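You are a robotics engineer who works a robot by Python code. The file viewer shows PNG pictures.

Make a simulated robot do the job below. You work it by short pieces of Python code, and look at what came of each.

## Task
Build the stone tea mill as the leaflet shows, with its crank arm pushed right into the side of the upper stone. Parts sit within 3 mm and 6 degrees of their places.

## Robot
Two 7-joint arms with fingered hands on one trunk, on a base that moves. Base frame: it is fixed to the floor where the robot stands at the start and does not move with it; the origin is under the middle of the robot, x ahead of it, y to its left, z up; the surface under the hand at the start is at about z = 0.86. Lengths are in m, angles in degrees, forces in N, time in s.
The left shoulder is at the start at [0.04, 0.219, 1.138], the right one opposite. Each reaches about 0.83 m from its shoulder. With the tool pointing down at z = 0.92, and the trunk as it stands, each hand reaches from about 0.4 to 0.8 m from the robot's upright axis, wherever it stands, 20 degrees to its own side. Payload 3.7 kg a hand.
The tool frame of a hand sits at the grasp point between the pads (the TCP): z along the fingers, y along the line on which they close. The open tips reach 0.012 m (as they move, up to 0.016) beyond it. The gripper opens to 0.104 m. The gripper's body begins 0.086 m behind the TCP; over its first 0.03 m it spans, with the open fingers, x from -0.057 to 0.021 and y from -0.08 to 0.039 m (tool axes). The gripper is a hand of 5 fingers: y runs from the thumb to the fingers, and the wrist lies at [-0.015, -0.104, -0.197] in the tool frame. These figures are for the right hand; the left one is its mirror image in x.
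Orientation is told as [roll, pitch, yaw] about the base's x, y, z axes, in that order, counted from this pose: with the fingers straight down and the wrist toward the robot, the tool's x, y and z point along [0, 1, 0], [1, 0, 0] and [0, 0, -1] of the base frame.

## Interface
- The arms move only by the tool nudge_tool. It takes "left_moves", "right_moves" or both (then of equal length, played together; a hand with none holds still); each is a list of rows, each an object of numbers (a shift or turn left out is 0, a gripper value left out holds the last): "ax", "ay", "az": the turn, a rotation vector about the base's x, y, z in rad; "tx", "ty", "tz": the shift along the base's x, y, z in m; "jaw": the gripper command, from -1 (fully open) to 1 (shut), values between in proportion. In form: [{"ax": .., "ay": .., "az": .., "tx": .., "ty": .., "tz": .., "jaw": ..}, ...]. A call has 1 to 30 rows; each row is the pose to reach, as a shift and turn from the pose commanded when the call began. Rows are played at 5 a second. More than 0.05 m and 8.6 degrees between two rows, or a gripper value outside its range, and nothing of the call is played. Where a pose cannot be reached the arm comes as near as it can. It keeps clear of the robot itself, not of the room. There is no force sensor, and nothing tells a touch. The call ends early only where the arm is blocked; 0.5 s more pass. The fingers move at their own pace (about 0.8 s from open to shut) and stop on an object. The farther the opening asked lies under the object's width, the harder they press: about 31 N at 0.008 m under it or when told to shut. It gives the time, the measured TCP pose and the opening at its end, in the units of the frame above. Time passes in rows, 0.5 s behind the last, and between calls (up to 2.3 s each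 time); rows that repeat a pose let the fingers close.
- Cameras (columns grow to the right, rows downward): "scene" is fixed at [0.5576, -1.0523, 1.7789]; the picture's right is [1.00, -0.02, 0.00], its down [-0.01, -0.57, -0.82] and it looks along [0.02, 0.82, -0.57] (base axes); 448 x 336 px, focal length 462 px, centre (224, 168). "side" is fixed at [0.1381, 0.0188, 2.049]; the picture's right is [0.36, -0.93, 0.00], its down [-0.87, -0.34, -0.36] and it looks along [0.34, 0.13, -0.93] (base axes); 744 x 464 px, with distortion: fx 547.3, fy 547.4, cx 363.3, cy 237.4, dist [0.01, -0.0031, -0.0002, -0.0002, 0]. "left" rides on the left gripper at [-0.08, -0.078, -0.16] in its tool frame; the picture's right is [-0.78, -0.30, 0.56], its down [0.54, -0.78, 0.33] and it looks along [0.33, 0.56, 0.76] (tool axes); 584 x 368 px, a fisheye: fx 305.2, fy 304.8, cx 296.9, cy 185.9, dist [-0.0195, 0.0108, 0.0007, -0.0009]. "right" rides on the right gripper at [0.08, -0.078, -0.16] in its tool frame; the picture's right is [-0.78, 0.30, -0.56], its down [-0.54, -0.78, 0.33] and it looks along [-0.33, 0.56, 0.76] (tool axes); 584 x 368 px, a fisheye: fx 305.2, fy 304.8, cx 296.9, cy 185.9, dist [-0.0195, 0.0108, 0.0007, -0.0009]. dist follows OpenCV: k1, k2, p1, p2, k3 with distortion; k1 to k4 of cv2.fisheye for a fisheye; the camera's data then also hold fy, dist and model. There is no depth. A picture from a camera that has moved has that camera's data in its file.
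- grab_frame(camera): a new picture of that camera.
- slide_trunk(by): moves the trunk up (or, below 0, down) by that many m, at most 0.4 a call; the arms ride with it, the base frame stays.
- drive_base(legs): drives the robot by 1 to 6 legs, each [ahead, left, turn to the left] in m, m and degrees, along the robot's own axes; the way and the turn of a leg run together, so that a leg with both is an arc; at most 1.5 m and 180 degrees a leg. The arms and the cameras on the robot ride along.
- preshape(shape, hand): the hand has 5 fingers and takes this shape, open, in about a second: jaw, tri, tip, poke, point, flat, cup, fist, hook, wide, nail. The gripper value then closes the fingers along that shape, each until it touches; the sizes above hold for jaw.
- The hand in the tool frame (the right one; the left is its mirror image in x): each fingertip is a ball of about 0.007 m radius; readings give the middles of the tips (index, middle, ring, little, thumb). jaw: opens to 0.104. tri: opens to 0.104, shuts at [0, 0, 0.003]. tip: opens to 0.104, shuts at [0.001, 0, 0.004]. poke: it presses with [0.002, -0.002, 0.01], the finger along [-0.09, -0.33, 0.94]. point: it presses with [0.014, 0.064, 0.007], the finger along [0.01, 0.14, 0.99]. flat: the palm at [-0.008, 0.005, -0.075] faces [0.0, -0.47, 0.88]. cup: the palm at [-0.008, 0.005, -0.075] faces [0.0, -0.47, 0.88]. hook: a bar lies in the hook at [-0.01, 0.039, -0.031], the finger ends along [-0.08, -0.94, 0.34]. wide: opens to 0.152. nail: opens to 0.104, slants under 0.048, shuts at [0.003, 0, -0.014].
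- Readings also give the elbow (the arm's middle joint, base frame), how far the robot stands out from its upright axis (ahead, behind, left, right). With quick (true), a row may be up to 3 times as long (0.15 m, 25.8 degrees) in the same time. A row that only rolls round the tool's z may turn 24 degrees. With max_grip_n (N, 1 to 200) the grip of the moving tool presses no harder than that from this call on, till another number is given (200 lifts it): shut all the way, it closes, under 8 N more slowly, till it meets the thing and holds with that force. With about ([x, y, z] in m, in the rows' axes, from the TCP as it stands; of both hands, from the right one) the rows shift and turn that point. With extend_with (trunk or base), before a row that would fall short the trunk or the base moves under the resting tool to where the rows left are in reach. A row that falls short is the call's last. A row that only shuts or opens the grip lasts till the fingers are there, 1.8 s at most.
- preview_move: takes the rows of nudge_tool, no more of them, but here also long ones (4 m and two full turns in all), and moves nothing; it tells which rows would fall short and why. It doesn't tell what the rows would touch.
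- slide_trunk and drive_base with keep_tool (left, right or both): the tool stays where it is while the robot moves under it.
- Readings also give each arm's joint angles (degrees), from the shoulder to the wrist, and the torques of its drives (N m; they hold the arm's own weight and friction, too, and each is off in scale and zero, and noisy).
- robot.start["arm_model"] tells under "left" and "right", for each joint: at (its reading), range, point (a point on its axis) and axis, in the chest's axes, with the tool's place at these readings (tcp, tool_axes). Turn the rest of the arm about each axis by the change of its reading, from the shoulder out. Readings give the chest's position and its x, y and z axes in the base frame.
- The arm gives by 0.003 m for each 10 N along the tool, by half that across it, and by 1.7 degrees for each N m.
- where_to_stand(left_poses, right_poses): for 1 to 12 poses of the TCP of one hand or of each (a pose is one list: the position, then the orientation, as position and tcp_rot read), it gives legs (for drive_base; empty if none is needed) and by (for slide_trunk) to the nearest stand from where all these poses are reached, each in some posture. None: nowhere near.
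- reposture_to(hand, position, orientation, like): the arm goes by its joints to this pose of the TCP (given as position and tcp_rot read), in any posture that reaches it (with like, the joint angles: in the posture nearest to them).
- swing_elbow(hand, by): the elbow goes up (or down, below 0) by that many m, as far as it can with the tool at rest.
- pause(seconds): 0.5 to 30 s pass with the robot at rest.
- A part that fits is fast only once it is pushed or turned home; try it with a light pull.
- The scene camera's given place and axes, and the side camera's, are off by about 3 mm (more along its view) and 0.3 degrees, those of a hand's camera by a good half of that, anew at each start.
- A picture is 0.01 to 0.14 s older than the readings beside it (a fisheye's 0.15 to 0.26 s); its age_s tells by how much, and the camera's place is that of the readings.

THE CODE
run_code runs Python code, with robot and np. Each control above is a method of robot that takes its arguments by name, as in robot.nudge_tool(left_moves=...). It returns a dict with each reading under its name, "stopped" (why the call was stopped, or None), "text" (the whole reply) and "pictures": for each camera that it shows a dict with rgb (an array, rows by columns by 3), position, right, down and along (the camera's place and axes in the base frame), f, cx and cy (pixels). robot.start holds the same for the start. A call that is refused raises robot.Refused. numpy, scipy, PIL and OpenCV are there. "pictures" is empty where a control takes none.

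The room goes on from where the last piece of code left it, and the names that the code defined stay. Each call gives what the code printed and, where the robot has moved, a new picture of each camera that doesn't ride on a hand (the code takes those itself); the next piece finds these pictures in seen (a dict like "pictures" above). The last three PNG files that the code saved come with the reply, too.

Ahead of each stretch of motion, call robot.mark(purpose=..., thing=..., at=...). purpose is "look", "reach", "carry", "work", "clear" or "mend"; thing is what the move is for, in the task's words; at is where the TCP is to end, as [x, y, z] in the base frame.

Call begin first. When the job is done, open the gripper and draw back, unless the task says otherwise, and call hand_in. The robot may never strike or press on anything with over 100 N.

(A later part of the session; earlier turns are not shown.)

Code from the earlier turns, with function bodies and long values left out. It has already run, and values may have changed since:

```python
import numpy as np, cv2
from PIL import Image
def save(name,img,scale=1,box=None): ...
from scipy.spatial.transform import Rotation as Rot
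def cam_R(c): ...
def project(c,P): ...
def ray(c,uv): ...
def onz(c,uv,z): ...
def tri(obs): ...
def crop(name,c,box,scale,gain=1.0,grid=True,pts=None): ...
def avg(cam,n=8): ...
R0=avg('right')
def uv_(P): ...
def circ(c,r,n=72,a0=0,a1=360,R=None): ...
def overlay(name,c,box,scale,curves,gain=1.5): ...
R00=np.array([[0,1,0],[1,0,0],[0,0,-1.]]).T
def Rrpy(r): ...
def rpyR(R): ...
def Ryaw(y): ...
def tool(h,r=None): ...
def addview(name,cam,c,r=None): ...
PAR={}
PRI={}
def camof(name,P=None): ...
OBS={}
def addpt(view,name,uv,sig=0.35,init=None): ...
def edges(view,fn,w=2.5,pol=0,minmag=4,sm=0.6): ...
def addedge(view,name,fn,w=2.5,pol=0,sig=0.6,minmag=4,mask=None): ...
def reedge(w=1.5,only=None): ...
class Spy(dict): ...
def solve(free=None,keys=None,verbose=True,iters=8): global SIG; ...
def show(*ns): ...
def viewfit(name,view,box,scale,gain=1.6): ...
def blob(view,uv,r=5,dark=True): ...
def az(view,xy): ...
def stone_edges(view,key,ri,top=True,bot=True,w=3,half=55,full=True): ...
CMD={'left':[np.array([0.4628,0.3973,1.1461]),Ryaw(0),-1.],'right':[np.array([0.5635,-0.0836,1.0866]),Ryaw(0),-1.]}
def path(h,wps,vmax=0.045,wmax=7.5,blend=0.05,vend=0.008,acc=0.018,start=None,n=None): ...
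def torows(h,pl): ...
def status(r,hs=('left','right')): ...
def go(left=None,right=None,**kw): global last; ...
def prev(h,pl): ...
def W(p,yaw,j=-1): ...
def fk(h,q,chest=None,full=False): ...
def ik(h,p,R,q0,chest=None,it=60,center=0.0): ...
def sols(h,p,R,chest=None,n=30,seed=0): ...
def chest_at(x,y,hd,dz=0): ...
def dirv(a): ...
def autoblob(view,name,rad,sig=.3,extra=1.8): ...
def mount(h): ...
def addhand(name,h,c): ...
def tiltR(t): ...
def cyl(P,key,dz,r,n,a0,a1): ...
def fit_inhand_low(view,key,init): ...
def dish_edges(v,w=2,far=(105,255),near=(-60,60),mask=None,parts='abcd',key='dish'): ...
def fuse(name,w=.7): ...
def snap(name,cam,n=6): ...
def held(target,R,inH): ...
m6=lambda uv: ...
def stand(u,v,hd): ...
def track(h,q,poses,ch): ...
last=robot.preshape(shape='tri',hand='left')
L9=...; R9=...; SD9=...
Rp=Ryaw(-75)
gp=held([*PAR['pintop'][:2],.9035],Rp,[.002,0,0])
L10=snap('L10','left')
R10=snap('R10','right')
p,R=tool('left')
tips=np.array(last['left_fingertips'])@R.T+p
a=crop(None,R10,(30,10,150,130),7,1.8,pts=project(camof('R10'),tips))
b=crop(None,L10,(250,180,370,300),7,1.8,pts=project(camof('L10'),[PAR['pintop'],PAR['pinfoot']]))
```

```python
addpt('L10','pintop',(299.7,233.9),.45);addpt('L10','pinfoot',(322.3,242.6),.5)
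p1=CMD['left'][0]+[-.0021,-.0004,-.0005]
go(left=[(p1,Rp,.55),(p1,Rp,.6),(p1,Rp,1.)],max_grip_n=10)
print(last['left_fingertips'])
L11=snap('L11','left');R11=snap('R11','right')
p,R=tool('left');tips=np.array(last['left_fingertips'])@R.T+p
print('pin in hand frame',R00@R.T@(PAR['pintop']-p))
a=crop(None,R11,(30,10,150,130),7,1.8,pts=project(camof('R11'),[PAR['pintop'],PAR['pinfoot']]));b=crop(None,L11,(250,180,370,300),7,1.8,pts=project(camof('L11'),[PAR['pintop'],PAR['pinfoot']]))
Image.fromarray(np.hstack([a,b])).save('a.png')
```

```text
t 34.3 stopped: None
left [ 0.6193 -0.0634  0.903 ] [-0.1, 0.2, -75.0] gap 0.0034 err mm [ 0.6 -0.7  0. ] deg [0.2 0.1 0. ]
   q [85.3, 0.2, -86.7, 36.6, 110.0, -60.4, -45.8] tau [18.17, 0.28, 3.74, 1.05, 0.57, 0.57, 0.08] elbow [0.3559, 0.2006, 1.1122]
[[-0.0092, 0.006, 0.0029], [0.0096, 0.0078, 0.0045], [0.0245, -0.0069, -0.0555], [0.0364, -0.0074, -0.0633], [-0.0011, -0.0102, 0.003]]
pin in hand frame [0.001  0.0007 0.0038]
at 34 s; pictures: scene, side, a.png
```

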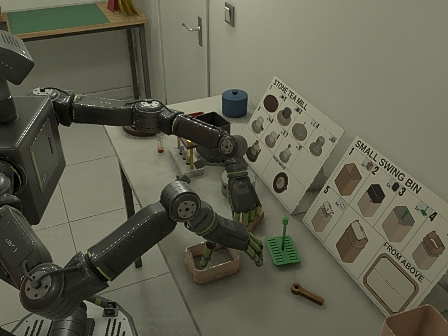

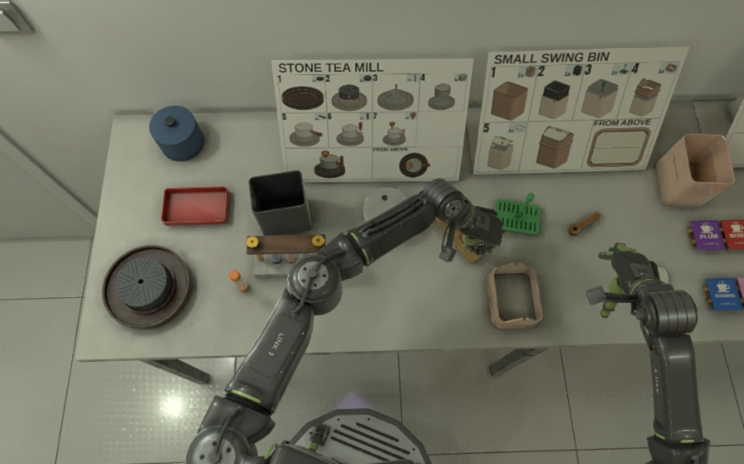

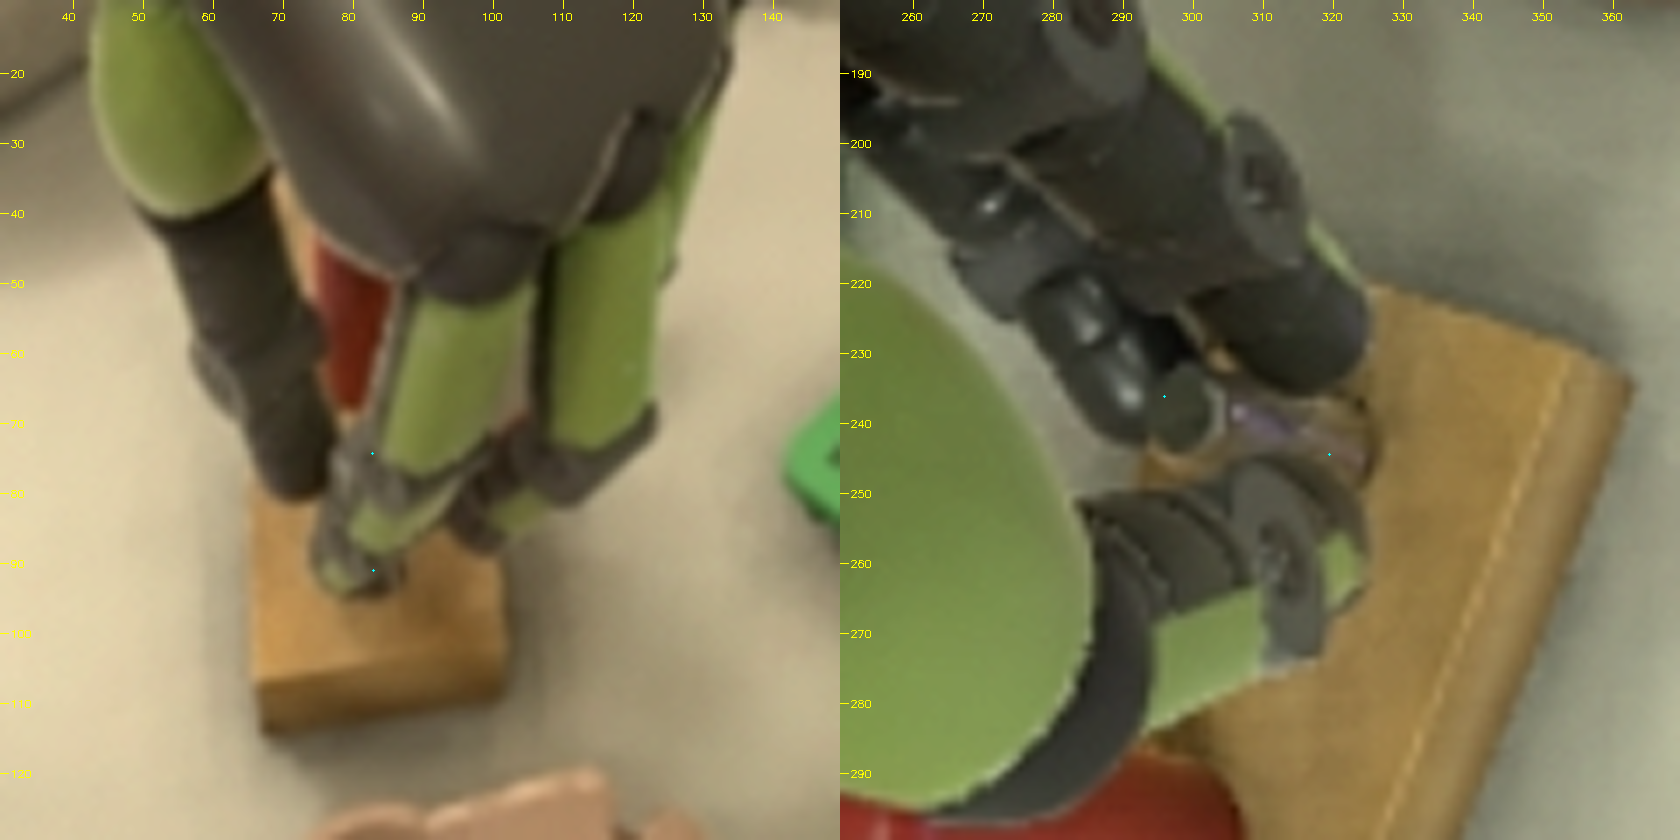

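```python
robot.mark(purpose='carry',thing='pin',at=[.279,.591,.93])
p1=CMD['left'][0].copy()
go(left=path('left',[(p1+[0,0,.055],)],vmax=.016,vend=.006,acc=.005))
print(last['left_fingertips'])
L12=snap('L12','left',10);R12=snap('R12','right',10);SD12=snap('SD12','side',10);SC12=snap('SC12','scene',10)
a=crop(None,R12,(50,10,130,110),9,1.8);b=crop(None,L12,(275,200,375,300),9,2.2)
Image.fromarray(np.hstack([a,b])).save('a.png')
a=crop(None,SD12,(450,215,510,275),12,1.6);b=crop(None,SC12,(215,190,275,250),12,1.6)
Image.fromarray(np.hstack([a,b])).save('b.png')
```

```text
t 36.0 stopped: None
left [ 0.6189 -0.0641  0.9573] [-0.1, 0.2, -75.0] gap 0.0017 err mm [ 0.2 -1.4 -0.7] deg [0.2 0.1 0. ]
   q [91.6, 0.4, -87.7, 37.2, 113.5, -64.3, -43.3] tau [19.2, 0.79, 3.76, 0.47, 0.5, 0.67, 0.12] elbow [0.3576, 0.2014, 1.1441]
[[-0.0092, 0.006, 0.0029], [0.0096, 0.0078, 0.0045], [0.0244, -0.0051, -0.0644], [0.0366, -0.0041, -0.0693], [-0.0013, -0.0088, 0.0028]]
at 36 s; pictures: scene, side, a.png, b.png
```

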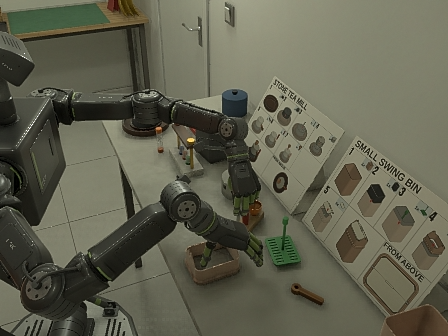

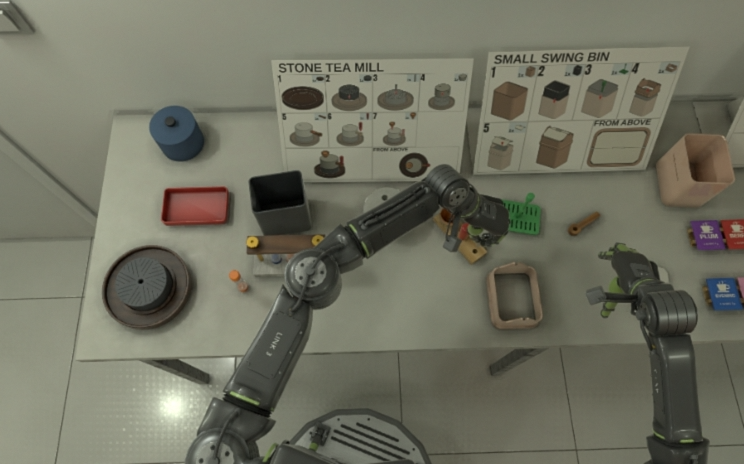

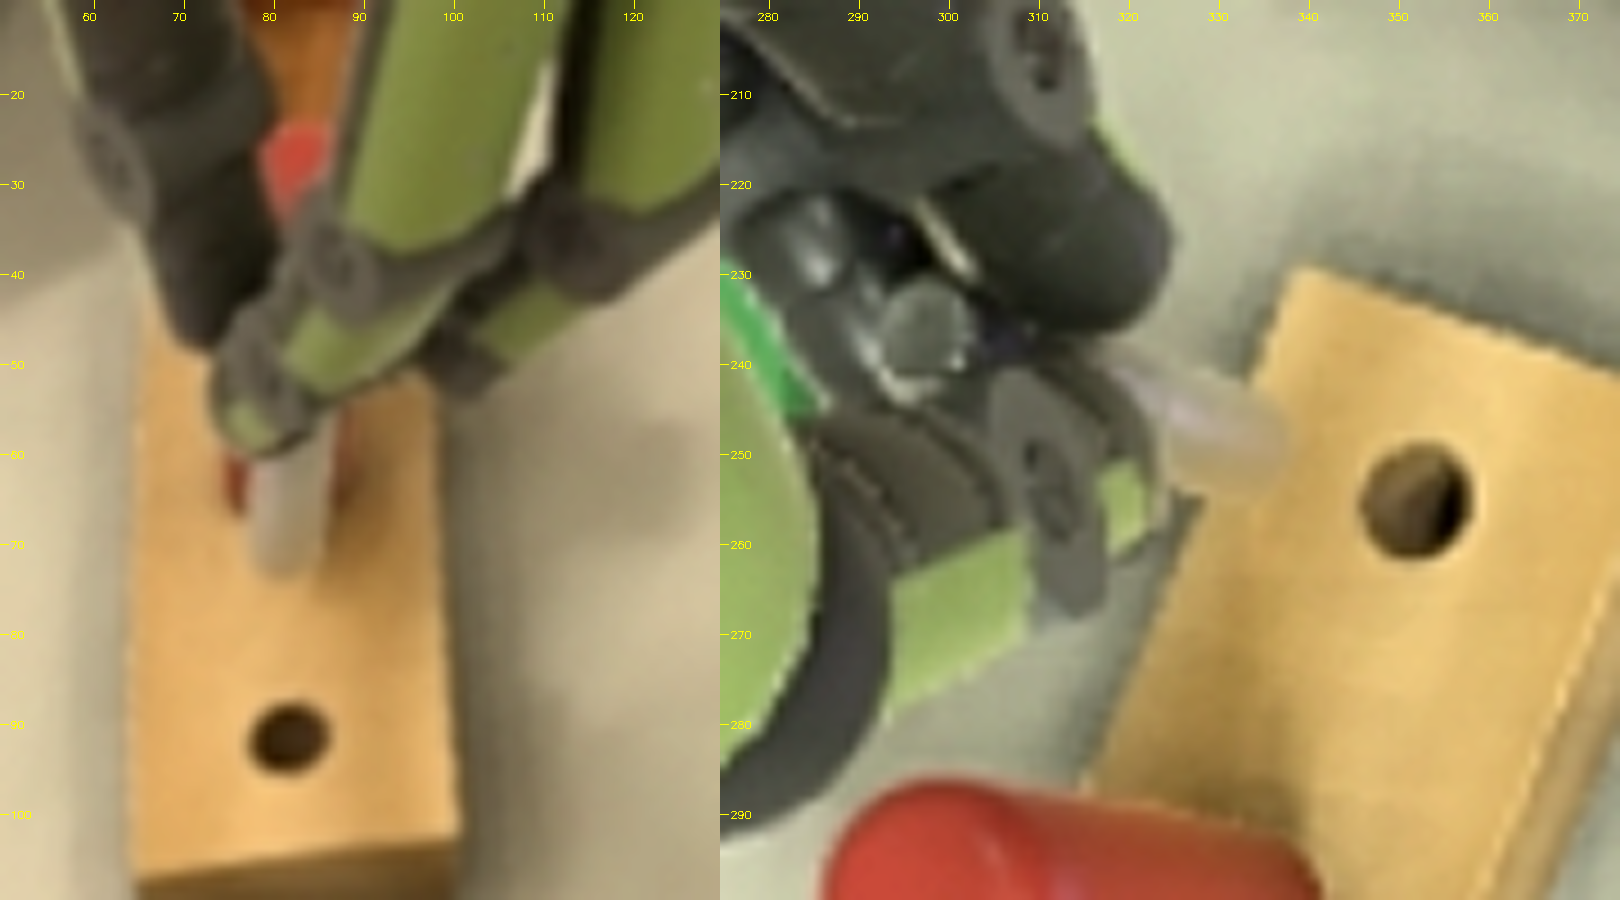

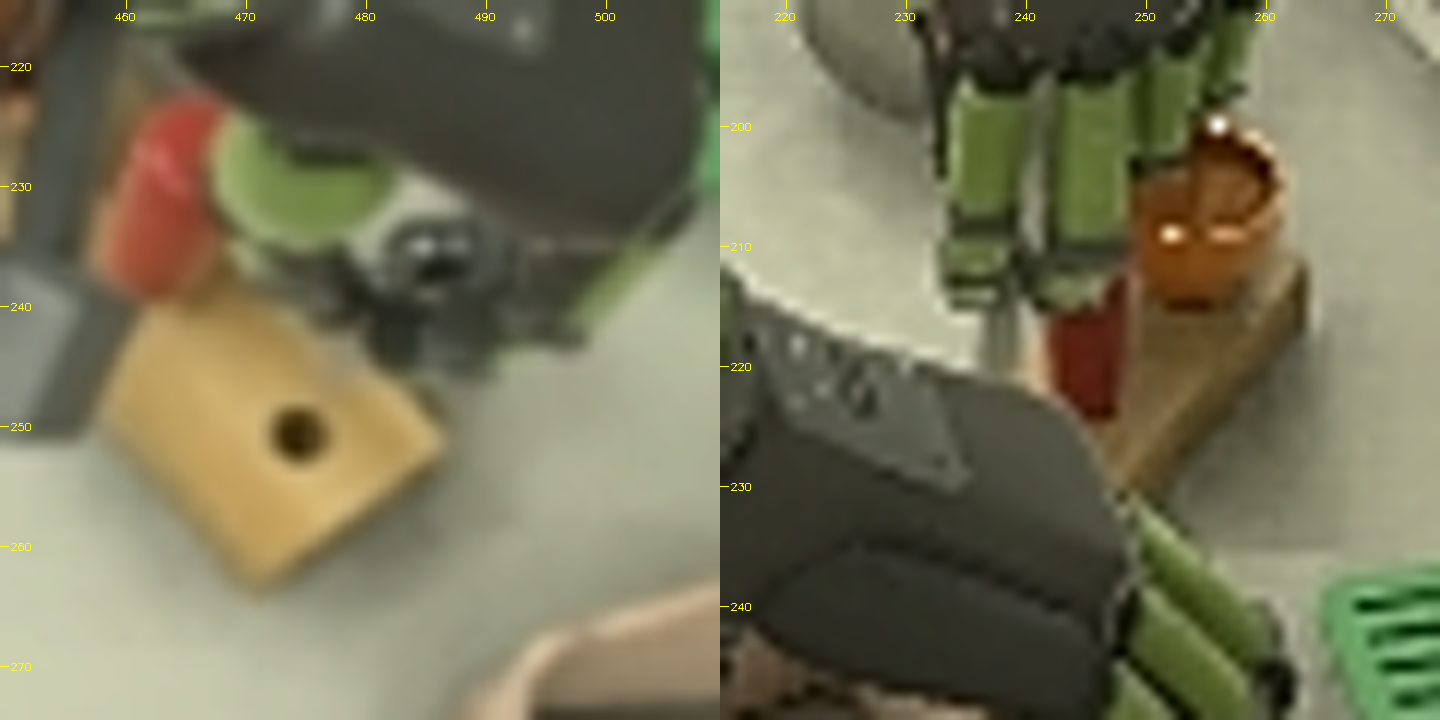

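```python
def H2W(P,lv,hv,X):
    cw=camof(lv,P);chh=camof(hv,P)
    return (np.atleast_2d(X)-chh['position'])@cam_R(chh).T@cam_R(cw)+cw['position']
addhand('H12','left',L12)
for v,uv,r in (('L12',(351.9,255),8.5),('R12',(81.7,81.6+10),6),('SD12',(474.3,250.7),3.5)): b=blob(v,uv,r);print(v,b);addpt(v,'rackhole',b,.3,[.62,-.065,.876])
addpt('R12','eye',blob('R12',(265.7,141.2),4.5),.2)
PAR['pinH']=np.array([.002,0,.0035,0,0]);PAR['pinL']=np.array([.045]);PRI['pinL']=(np.array([.044]),[.002]);PRI['pinH']=(PAR['pinH'].copy(),[.003,.003,.001,.1,.1])
def pinpt(P,s,key='pinH'): return P[key][:3]+np.outer(np.atleast_1d(s),tiltR(P[key][3:5])@[0,0,-1])
OBS[('H12','ptop')]=('H12',lambda P:pinpt(P,0),np.array([[297.6,235.9]]),None,.4)
OBS[('H12','pbot')]=('H12',lambda P:pinpt(P,P['pinL'][0]),np.array([[332.9,249.0]]),None,.6)
OBS[('R12','pbot')]=('R12',lambda P:H2W(P,'L12','H12',pinpt(P,P['pinL'][0])),np.array([[81.3,70.3]]),None,.5)
OBS[('R12','pmid')]=('R12',lambda P:H2W(P,'L12','H12',pinpt(P,.028)),np.array([[82.0,60.0]]),np.array([[1.,0.05]]),.4)
OBS[('SC12','pmid')]=('SC12',lambda P:H2W(P,'L12','H12',pinpt(P,.028)),np.array([[237.9,218.5]]),np.array([[1.,0.0]]),.4)
solve();show('pinH','pinL','rackhole','pinfoot','lh','c_left');print(np.degrees(PAR['pinH'][3:]),pinpt(PAR,PAR['pinL'][0]))
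def pincurves(key='pinH'): return [cyl(PAR,key,0,.0037,16,0,360),cyl(PAR,key,-PAR['pinL'][0]+.001,.0045,20,0,360),cyl(PAR,key,-PAR['pinL'][0],.0037,16,0,360),cyl(PAR,key,-.028,.0045,20,0,360)]
a=overlay(None,camof('R12'),(60,40,110,90),14,[H2W(PAR,'L12','H12',c) for c in pincurves()],1.8);b=overlay(None,camof('H12'),(285,215,355,265),14,pincurves(),2.2)
Image.fromarray(np.hstack([a,b])).save('a.png')
```

```text
L12 [352.0958 255.7827]
R12 [81.7002 91.6065]
SD12 [474.5176 250.7225]
  res ('L0', 'lowhole') 2 [0.7  0.39]
  res ('L0', 'lowhole_topnear') 14 0.67
  res ('R0', 'us_topnear') 23 0.66
  res ('H5', 'lsH5') 2 [-0.52 -0.69]
  res ('H7', 'lsH7') 2 [ 2.55 -0.66]
  res ('SD9', 'pinfoot') 2 [-0.64  0.53]
pinH [ 0.0011  0.      0.0033 -0.0212  0.0356] +- [ 0.79  0.74  0.89 17.91 17.43]
pinL [0.045] +- [1.33]
rackhole [ 0.6189 -0.0642  0.8782] +- [0.75 0.73 1.49]
pinfoot [ 0.6206 -0.0643  0.8766] +- [0.76 0.68 1.53]
lh [0.2789 0.5908 0.9136] +- [0.71 0.82 1.31]
c_left [-0.0023  0.0037 -0.0006  0.0006  0.0017  0.0008] +- [1.89 1.67 1.48 0.73 0.75 0.92]
[-1.2126  2.0382] [[-0.0005 -0.0009 -0.0416]]
at 36 s; pictures: a.png
```

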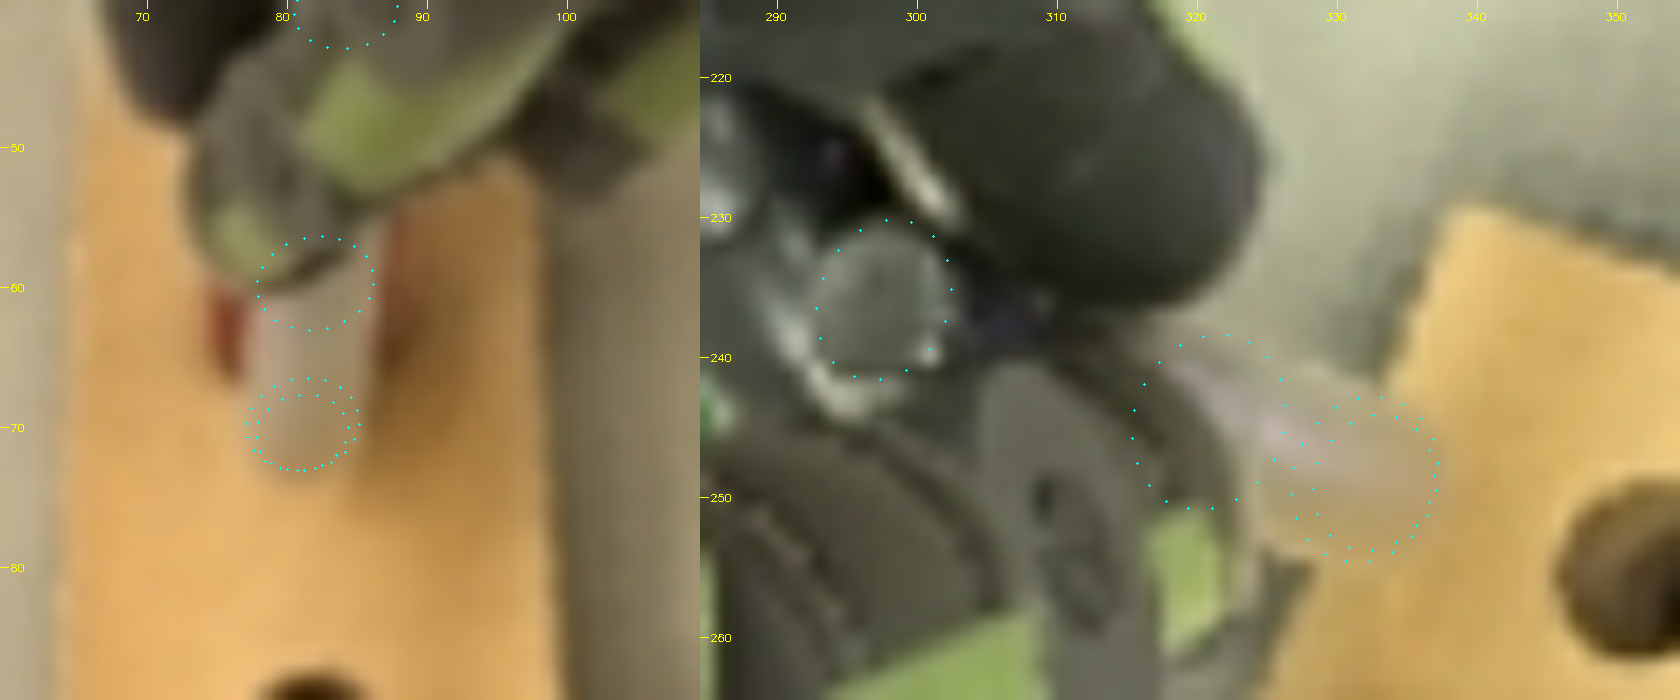

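```python
def Rz(y): return Rot.from_euler('z',y,degrees=True).as_matrix()
Rpi=Rz(45)@tiltR(-PAR['pinH'][3:])@R00
tip=pinpt(PAR,PAR['pinL'][0])[0]
hov=held(PAR['lh']+[0,0,.016],Rpi,tip);print(hov)
robot.mark(purpose='carry',thing='pin',at=(hov-[0,0,.035]).tolist())
p0=CMD['left'][0]
pl=path('left',[(p0+[-.01,.01,.115],Ryaw(-68)),([.48,.22,1.09],Ryaw(-15)),(hov+[.015,-.045,.115],Ryaw(38)),(hov+[0,0,.02],Rpi),(hov,)],blend=.06,wmax=8,vend=.004,acc=.012)
print(len(pl));r=prev('left',pl)
if 'every row' in r['text']:
    go(left=pl)
    L13=snap('L13','left',10);SD13=snap('SD13','side',10);SC13=snap('SC13','scene',10)
    overlay('a.png',camof('L13'),(275,200,375,300),10,[circ(PAR['lh'],.0055,24)],2.2)
    a=crop(None,SD13,(110,245,170,305),12,1.6);b=crop(None,SC13,(120,85,180,145),12,1.6)
    Image.fromarray(np.hstack([a,b])).save('b.png')
```

```text
[0.2781 0.5902 0.9712]
24
every row is in reach
left fingertips at the last pose, as now bent (base frame): [[0.288, 0.587, 0.968], [0.278, 0.602, 0.968], [0.256, 0.601, 1.036], [0.248, 0.609, 1.042], [0.273, 0.583, 0.968]]
t 42.1 stopped: None
left [0.2784 0.5886 0.971 ] [1.1, -1.8, 45.1] gap 0.0022 err mm [ 0.3 -1.6 -0.2] deg [-0.2  0.1  0.1]
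   q [133.3, 122.2, -107.2, 121.0, 53.8, -89.6, 37.8] tau [0.28, -7.87, 5.09, 1.58, -0.57, 0.7, 0.11] elbow [-0.0676, 0.4976, 1.0284]
at 42 s; pictures: scene, side, a.png, b.png
```

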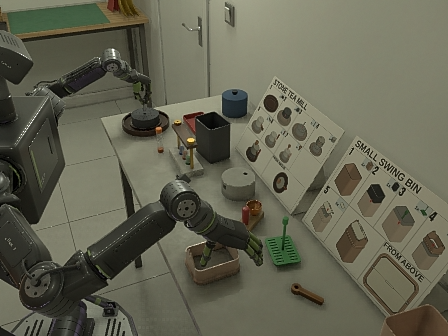

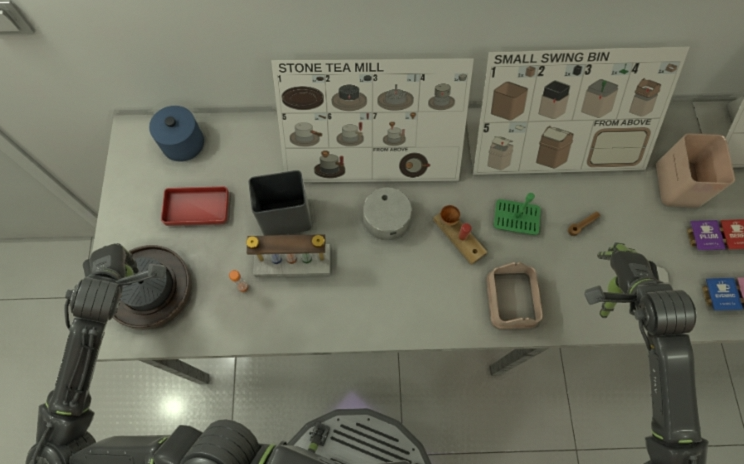

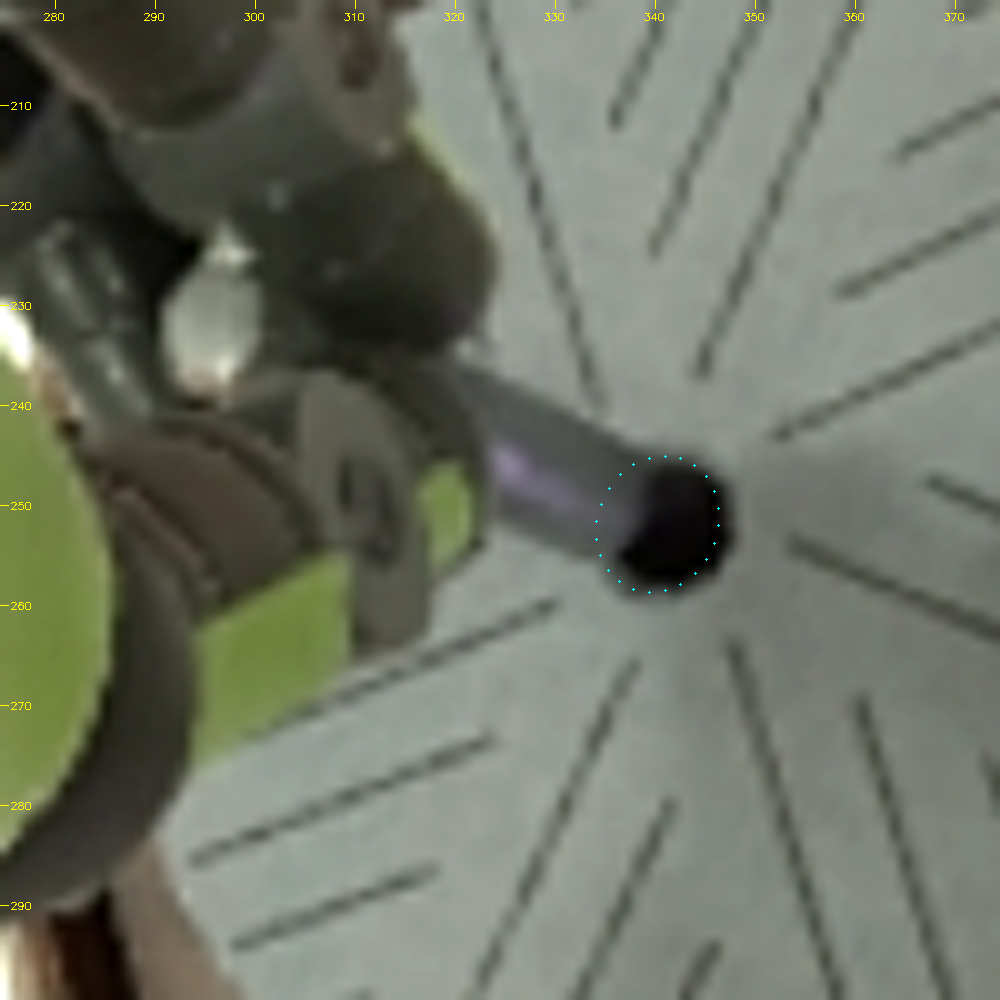

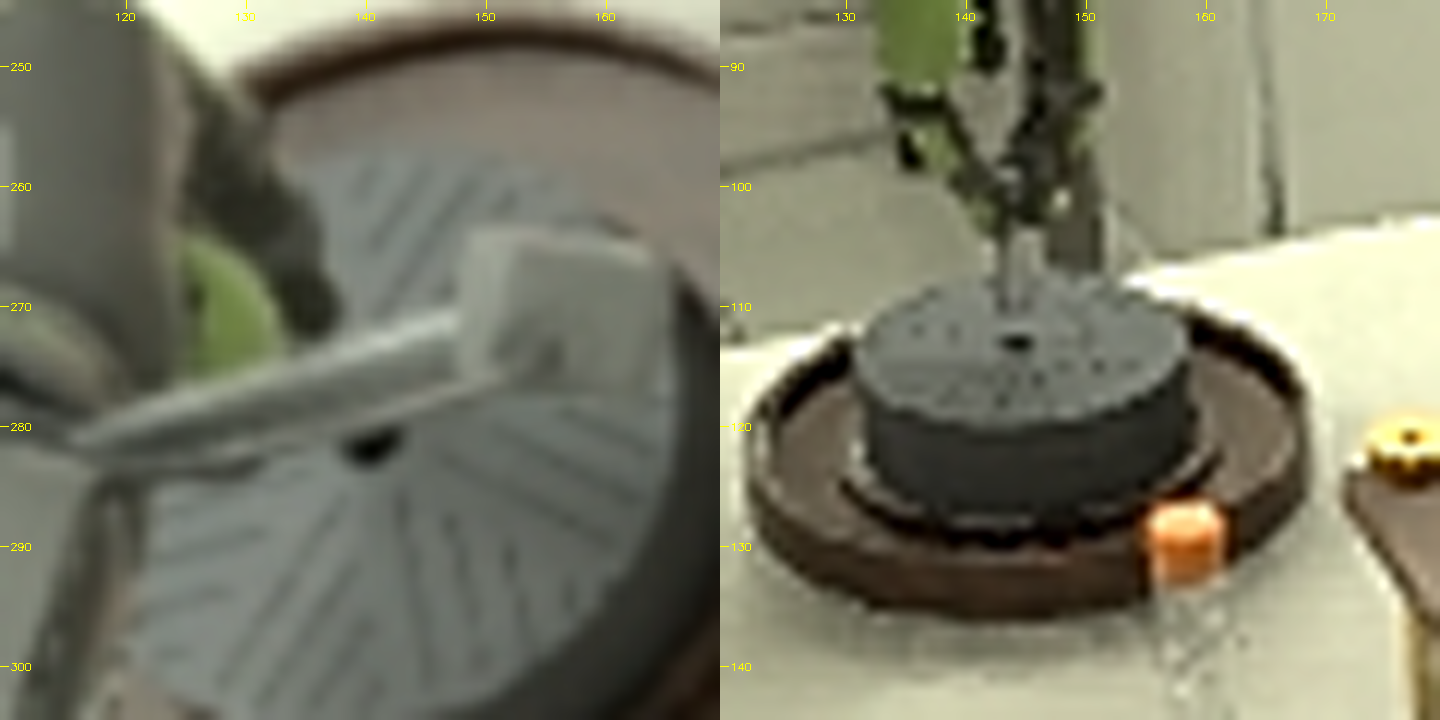

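```python
print(last['left_fingertips'])
addhand('H13','left',L13)
def sil(P,view,key,s0,s1,side,r,n=14):
    ax=tiltR(P[key][3:5])@[0,0,-1.];X=P[key][:3]+np.outer(np.linspace(s0,s1,n),ax)
    v=X-camof(view,P)['position'];nn=np.cross(ax,v);nn/=np.linalg.norm(nn,axis=1,keepdims=True)
    return X+side*r*nn
PAR['pinR']=np.array([.0048]);PAR['pinH2']=PAR['pinH']+[.002,0,0,0,.045];PRI['pinH2']=(PAR['pinH2'].copy(),[.004,.004,.001,.1,.1])
OBS[('H13','ptop')]=('H13',lambda P:pinpt(P,0,'pinH2'),np.array([[295.7,231.7]]),None,.4)
OBS[('H13','pbot')]=('H13',lambda P:pinpt(P,P['pinL'][0],'pinH2'),np.array([[333.4,249.0]]),None,1.0)
fr=lambda n:n in('pinH2','pinR');ks=lambda:[k for k in OBS if k[0]=='H13']
solve(fr,ks(),0)
for w in(2,1.5):
    addedge('H13','s1',lambda P:sil(P,'H13','pinH2',.028,.042,1,P['pinR'][0]),w,sig=.5)
    addedge('H13','s2',lambda P:sil(P,'H13','pinH2',.036,.043,-1,P['pinR'][0]),w,sig=.5)
    addedge('H13','end',lambda P:cyl(P,'pinH2',-P['pinL'][0],P['pinR'][0]-.0008,12,180,260),w,sig=.6,pol=-1)
    solve(fr,ks(),2)
show('pinH2','pinR');print(np.degrees(PAR['pinH2'][3:]),pinpt(PAR,PAR['pinL'][0],'pinH2'))
PAR['hr']=np.array([.0056])
addedge('L13','lh_hole',lambda P:circ(P['lh']-[0,0,.0005],P['hr'][0],24,170,380),2,pol=1)
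addedge('L8','lh_hole',lambda P:circ(P['lh']-[0,0,.0005],P['hr'][0],24,0,360),2,pol=1)
addedge('L13','lh_near',lambda P:circ(P['lh'],P['rs'][0]-.0005,30,205,335),3,sig=1)
addedge('L13','lh_far',lambda P:circ(P['lh'],P['rs'][0],12,-10,30),3,sig=1)
addedge('L13','dish_rim',lambda P:circ([*P['dish'],P['dg'][4]],P['dg'][3],60,215,400),3,pol=1,mask=lambda uv:uv[:,0]>330)
autoblob('SC13','lh',.005,.3,1.2)
solve();reedge(only=lambda v,n:v in('L13','L8'));solve();show('lh','hr','dish','v_L13','pinH2')
viewfit('a.png','H13',(285,215,355,270),14,2.2);viewfit('b.png','L13',(255,150,470,368),5,1.8)
ends=H2W(PAR,'L13','H13',pinpt(PAR,[0,PAR['pinL'][0]],'pinH2'));print('top,tip rel. hole mm',(ends-PAR['lh'])*1000)
```

```text
[[-0.0084, 0.006, 0.0028], [0.0088, 0.007, 0.0034], [0.0244, -0.0051, -0.0644], [0.0366, -0.0041, -0.0693], [-0.0017, -0.0063, 0.0025]]
  res ('H13', 'ptop') 2 [ 0.12 -0.16]
  res ('H13', 'pbot') 2 [1.34 0.47]
  res ('H13', 's1') 14 0.15
  res ('H13', 's2') 14 0.1
  res ('H13', 'end') 12 0.3
  res ('H13', 'ptop') 2 [ 0.11 -0.13]
  res ('H13', 'pbot') 2 [1.31 0.48]
  res ('H13', 's1') 14 0.18
  res ('H13', 's2') 14 0.07
  res ('H13', 'end') 12 0.33
pinH2 [ 0.0044  0.0002  0.0034 -0.0606  0.1399] +- [0.6  0.57 0.98 8.42 9.32]
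pinR [0.0048] +- [0.08]
[-3.4745  8.0136] [[-0.0019 -0.0025 -0.0411]]
SC13 lh [144.9 113.1] d [-0.68  0.07]
  res ('L0', 'lowhole') 2 [0.7  0.38]
  res ('L0', 'lowhole_topnear') 14 0.68
  res ('R0', 'us_topnear') 23 0.65
  res ('H5', 'lsH5') 2 [-0.52 -0.69]
  res ('H7', 'lsH7') 2 [ 2.55 -0.66]
  res ('SD9', 'pinfoot') 2 [-0.63  0.53]
  res ('H13', 'pbot') 2 [1.29 0.47]
  res ('L13', 'lh_far') 9 0.75
  res ('L0', 'lowhole') 2 [0.7  0.38]
  res ('L0', 'lowhole_topnear') 14 0.68
  res ('R0', 'us_topnear') 23 0.65
  res ('H5', 'lsH5') 2 [-0.52 -0.69]
  res ('H7', 'lsH7') 2 [ 2.55 -0.66]
  res ('SD9', 'pinfoot') 2 [-0.64  0.53]
  res ('H13', 'pbot') 2 [1.29 0.47]
lh [0.2789 0.5907 0.9132] +- [0.66 0.75 1.2 ]
hr [0.0053] +- [0.09]
dish [0.2789 0.5923] +- [0.66 0.8 ]
v_L13 [-0.0001 -0.0006  0.0003 -0.0005 -0.0001  0.0002] +- [1.27 1.31 1.46 0.41 0.41 0.37]
pinH2 [ 0.0043  0.0001  0.0034 -0.0558  0.134 ] +- [ 0.92  0.87  0.98 17.46 20.23]
top,tip rel. hole mm [[ 2.2445  1.3799 61.4915]
 [ 0.0723 -3.0854 16.4414]]
at 42 s; pictures: a.png, b.png
```

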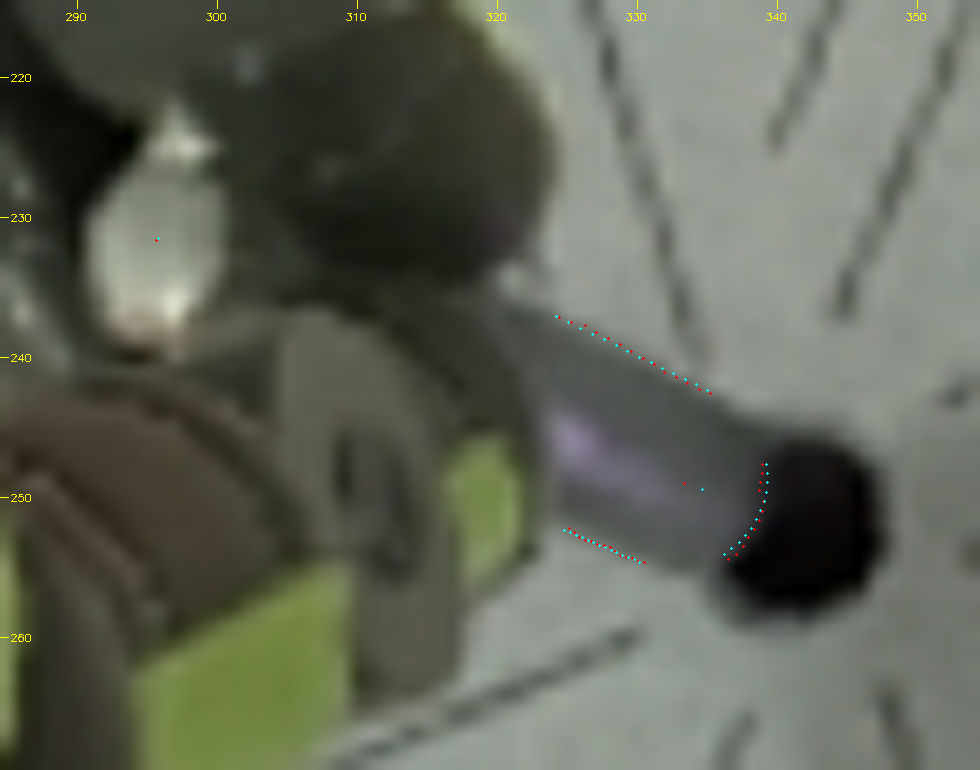

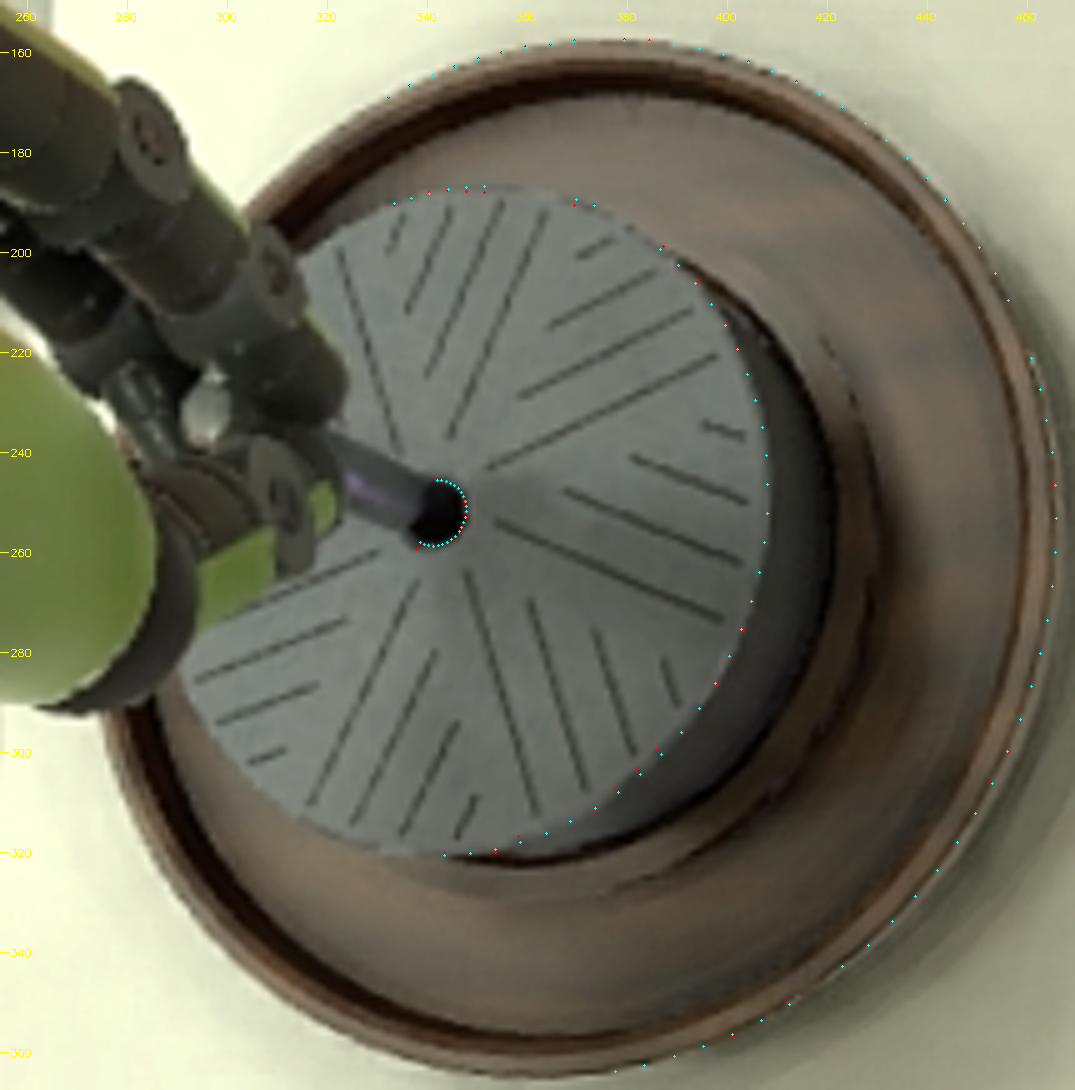

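```python
def H2Wrot(lv,hv): return cam_R(camof(lv)).T@cam_R(camof(hv))
def corrected(lv,hv,tipH,Rdes,target,h='left'):
    """command (p,R) that brings the in-hand point tipH to target with true hand rotation Rdes (hand frame), from the present command and view"""
    Rn=H2Wrot(lv,hv);pn=H2W(PAR,lv,hv,[0,0,0])[0]
    pdes=np.array(target)-Rdes@np.array(tipH)
    return CMD[h][0]+(pdes-pn),Rdes@Rn.T@CMD[h][1]
tip=pinpt(PAR,PAR['pinL'][0],'pinH2')[0]
Rdes=Rz(45)@tiltR(-PAR['pinH2'][3:])
p1,R1=corrected('L13','H13',tip,Rdes,PAR['lh']+[0,0,.005]);print(p1-CMD['left'][0],rpyR(R1))
go(left=path('left',[(p1,R1)],vmax=.012,vend=.004,acc=.006,wmax=3))
L14=snap('L14','left',10);addhand('H14','left',L14);SC14=snap('SC14','scene',10);SD14=snap('SD14','side',10)
print(last['left_fingertips'])
overlay('a.png',camof('H14'),(280,205,365,275),13,pincurves('pinH2'),2.2)
a=crop(None,SD14,(110,245,170,305),12,1.6);b=crop(None,SC14,(120,85,180,145),12,1.6)
Image.fromarray(np.hstack([a,b])).save('b.png')
```

```text
[-0.0021 -0.001  -0.0116] [ 3.2857 -7.9799 44.6092]
t 43.2 stopped: None
left [0.2762 0.5881 0.961 ] [3.2, -7.9, 44.6] gap 0.0022 err mm [ 0.1 -1.   1.4] deg [-0.1 -0.  -0. ]
   q [131.7, 126.6, -109.6, 126.1, 46.3, -84.1, 39.0] tau [-0.24, -6.91, 4.95, 1.99, -0.71, 0.81, 0.13] elbow [-0.0865, 0.4868, 1.018]
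[[-0.0084, 0.006, 0.0028], [0.0088, 0.007, 0.0034], [0.0244, -0.0051, -0.0644], [0.0366, -0.0041, -0.0693], [-0.0017, -0.0063, 0.0025]]
at 43 s; pictures: scene, side, a.png, b.png
```

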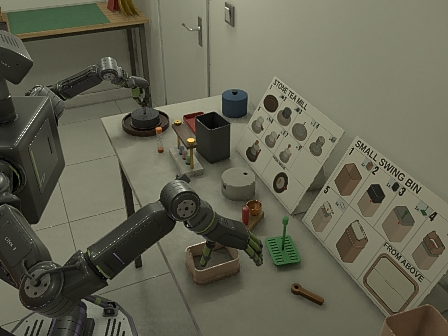

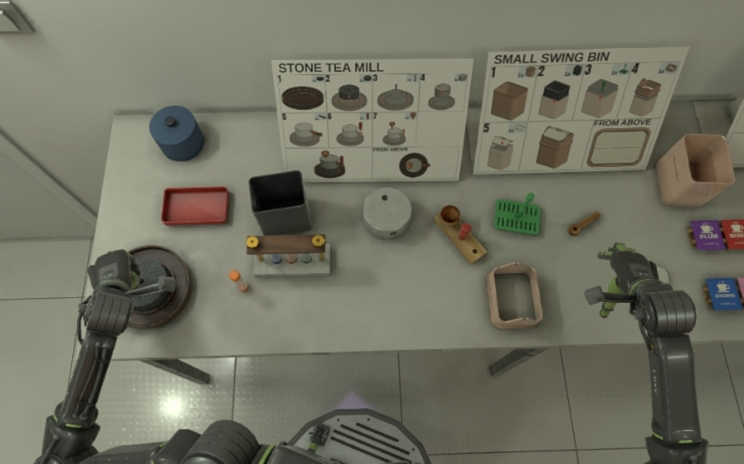

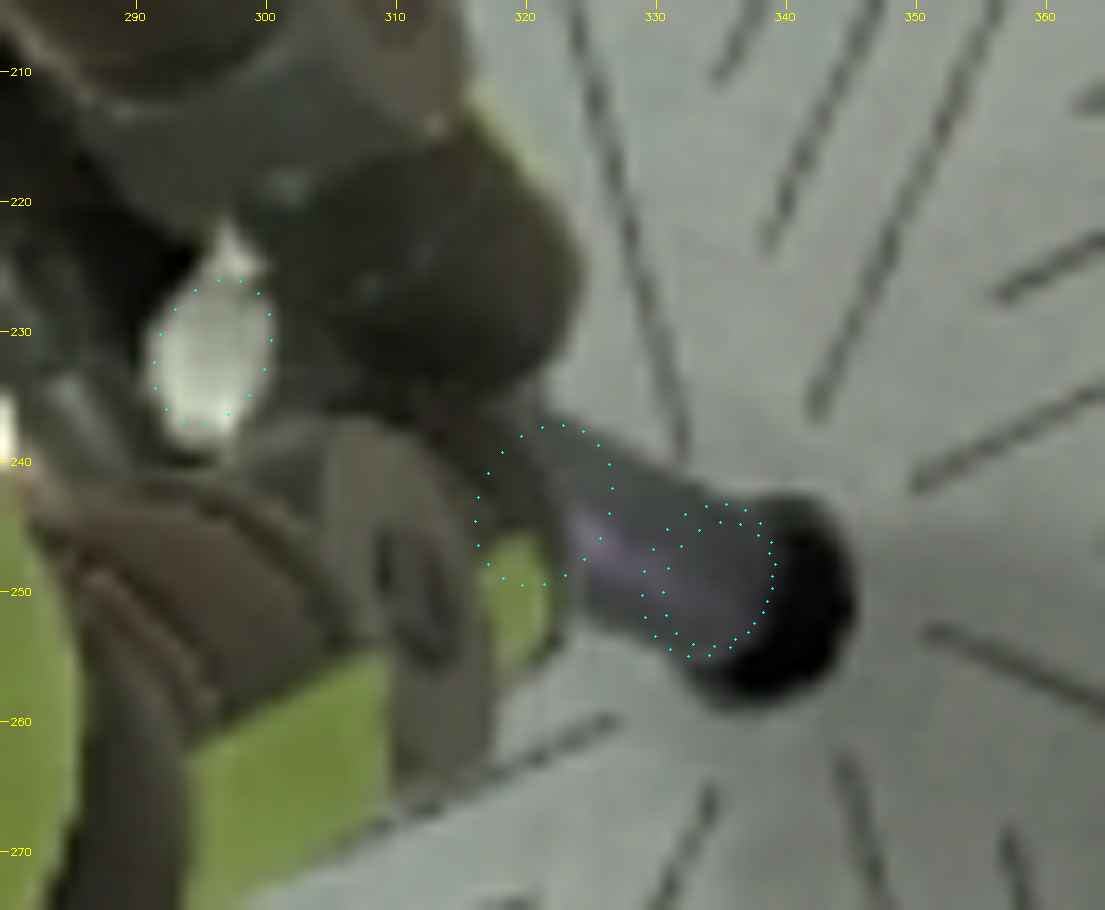

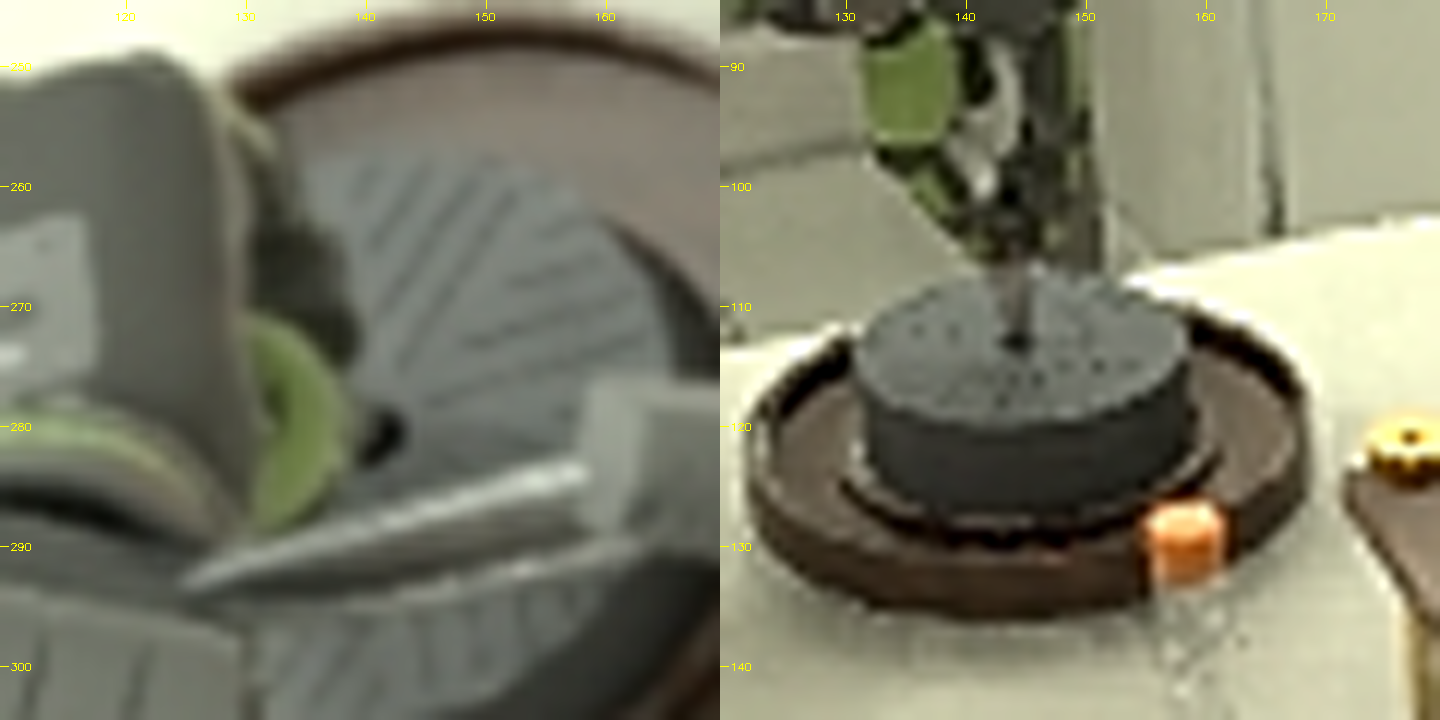

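```python
addedge('L14','lh_hole',lambda P:circ(P['lh']-[0,0,.0005],P['hr'][0],24,175,365),2.5,pol=1)
addedge('L14','lh_near',lambda P:circ(P['lh'],P['rs'][0]-.0005,30,205,335),3,sig=1)
addedge('L14','dish_rim',lambda P:circ([*P['dish'],P['dg'][4]],P['dg'][3],60,215,400),3,pol=1,mask=lambda uv:uv[:,0]>330)
solve(verbose=0);reedge(only=lambda v,n:v in('L14',));solve(verbose=0);show('lh','v_L14')
tip=pinpt(PAR,PAR['pinL'][0],'pinH2')[0]
ends=H2W(PAR,'L14','H14',pinpt(PAR,[0,PAR['pinL'][0]],'pinH2'));off=ends-PAR['lh'];print('top,tip rel. hole mm',off*1000)
assert np.linalg.norm(off[1,:2])<.0025
p0=CMD['left'][0].copy();R1=CMD['left'][1];c=np.r_[-off[1,:2],0]
pl=[(p0+c+[0,0,dz],R1,1.) for dz in(-.001,-.004,-.007,-.010,-.014,-.018,-.022,-.025)]
go(left=pl)
L15=snap('L15','left',8);addhand('H15','left',L15)
overlay('a.png',camof('H15'),(280,205,365,275),13,pincurves('pinH2'),2.2);print(last['left_fingertips'])
print('tip depth if it did not slip',H2W(PAR,'L15','H15',tip)[0]-PAR['lh'])
```

```text
lh [0.2789 0.5908 0.9127] +- [0.64 0.74 1.15]
v_L14 [-0.0014  0.0012  0.0007  0.0001  0.      0.0001] +- [1.28 1.3  1.45 0.39 0.39 0.36]
top,tip rel. hole mm [[-0.1301 -0.5331 51.893 ]
 [-0.067  -0.3701  6.4625]]
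t 45.0 stopped: None
left [0.2766 0.5888 0.9358] [3.2, -7.9, 44.6] gap 0.0022 err mm [ 0.5 -0.7  1.2] deg [-0.1 -0.  -0. ]
   q [131.4, 128.5, -113.4, 125.8, 43.5, -80.4, 39.5] tau [-1.16, -6.51, 4.67, 1.1, -0.74, 0.47, 0.11] elbow [-0.0928, 0.4784, 1.0149]
[[-0.0084, 0.006, 0.0028], [0.0088, 0.007, 0.0034], [0.0244, -0.0051, -0.0644], [0.0366, -0.0041, -0.0693], [-0.0017, -0.0063, 0.0025]]
tip depth if it did not slip [ 0.0007  0.0006 -0.0182]
at 45 s; pictures: scene, side, a.png
```

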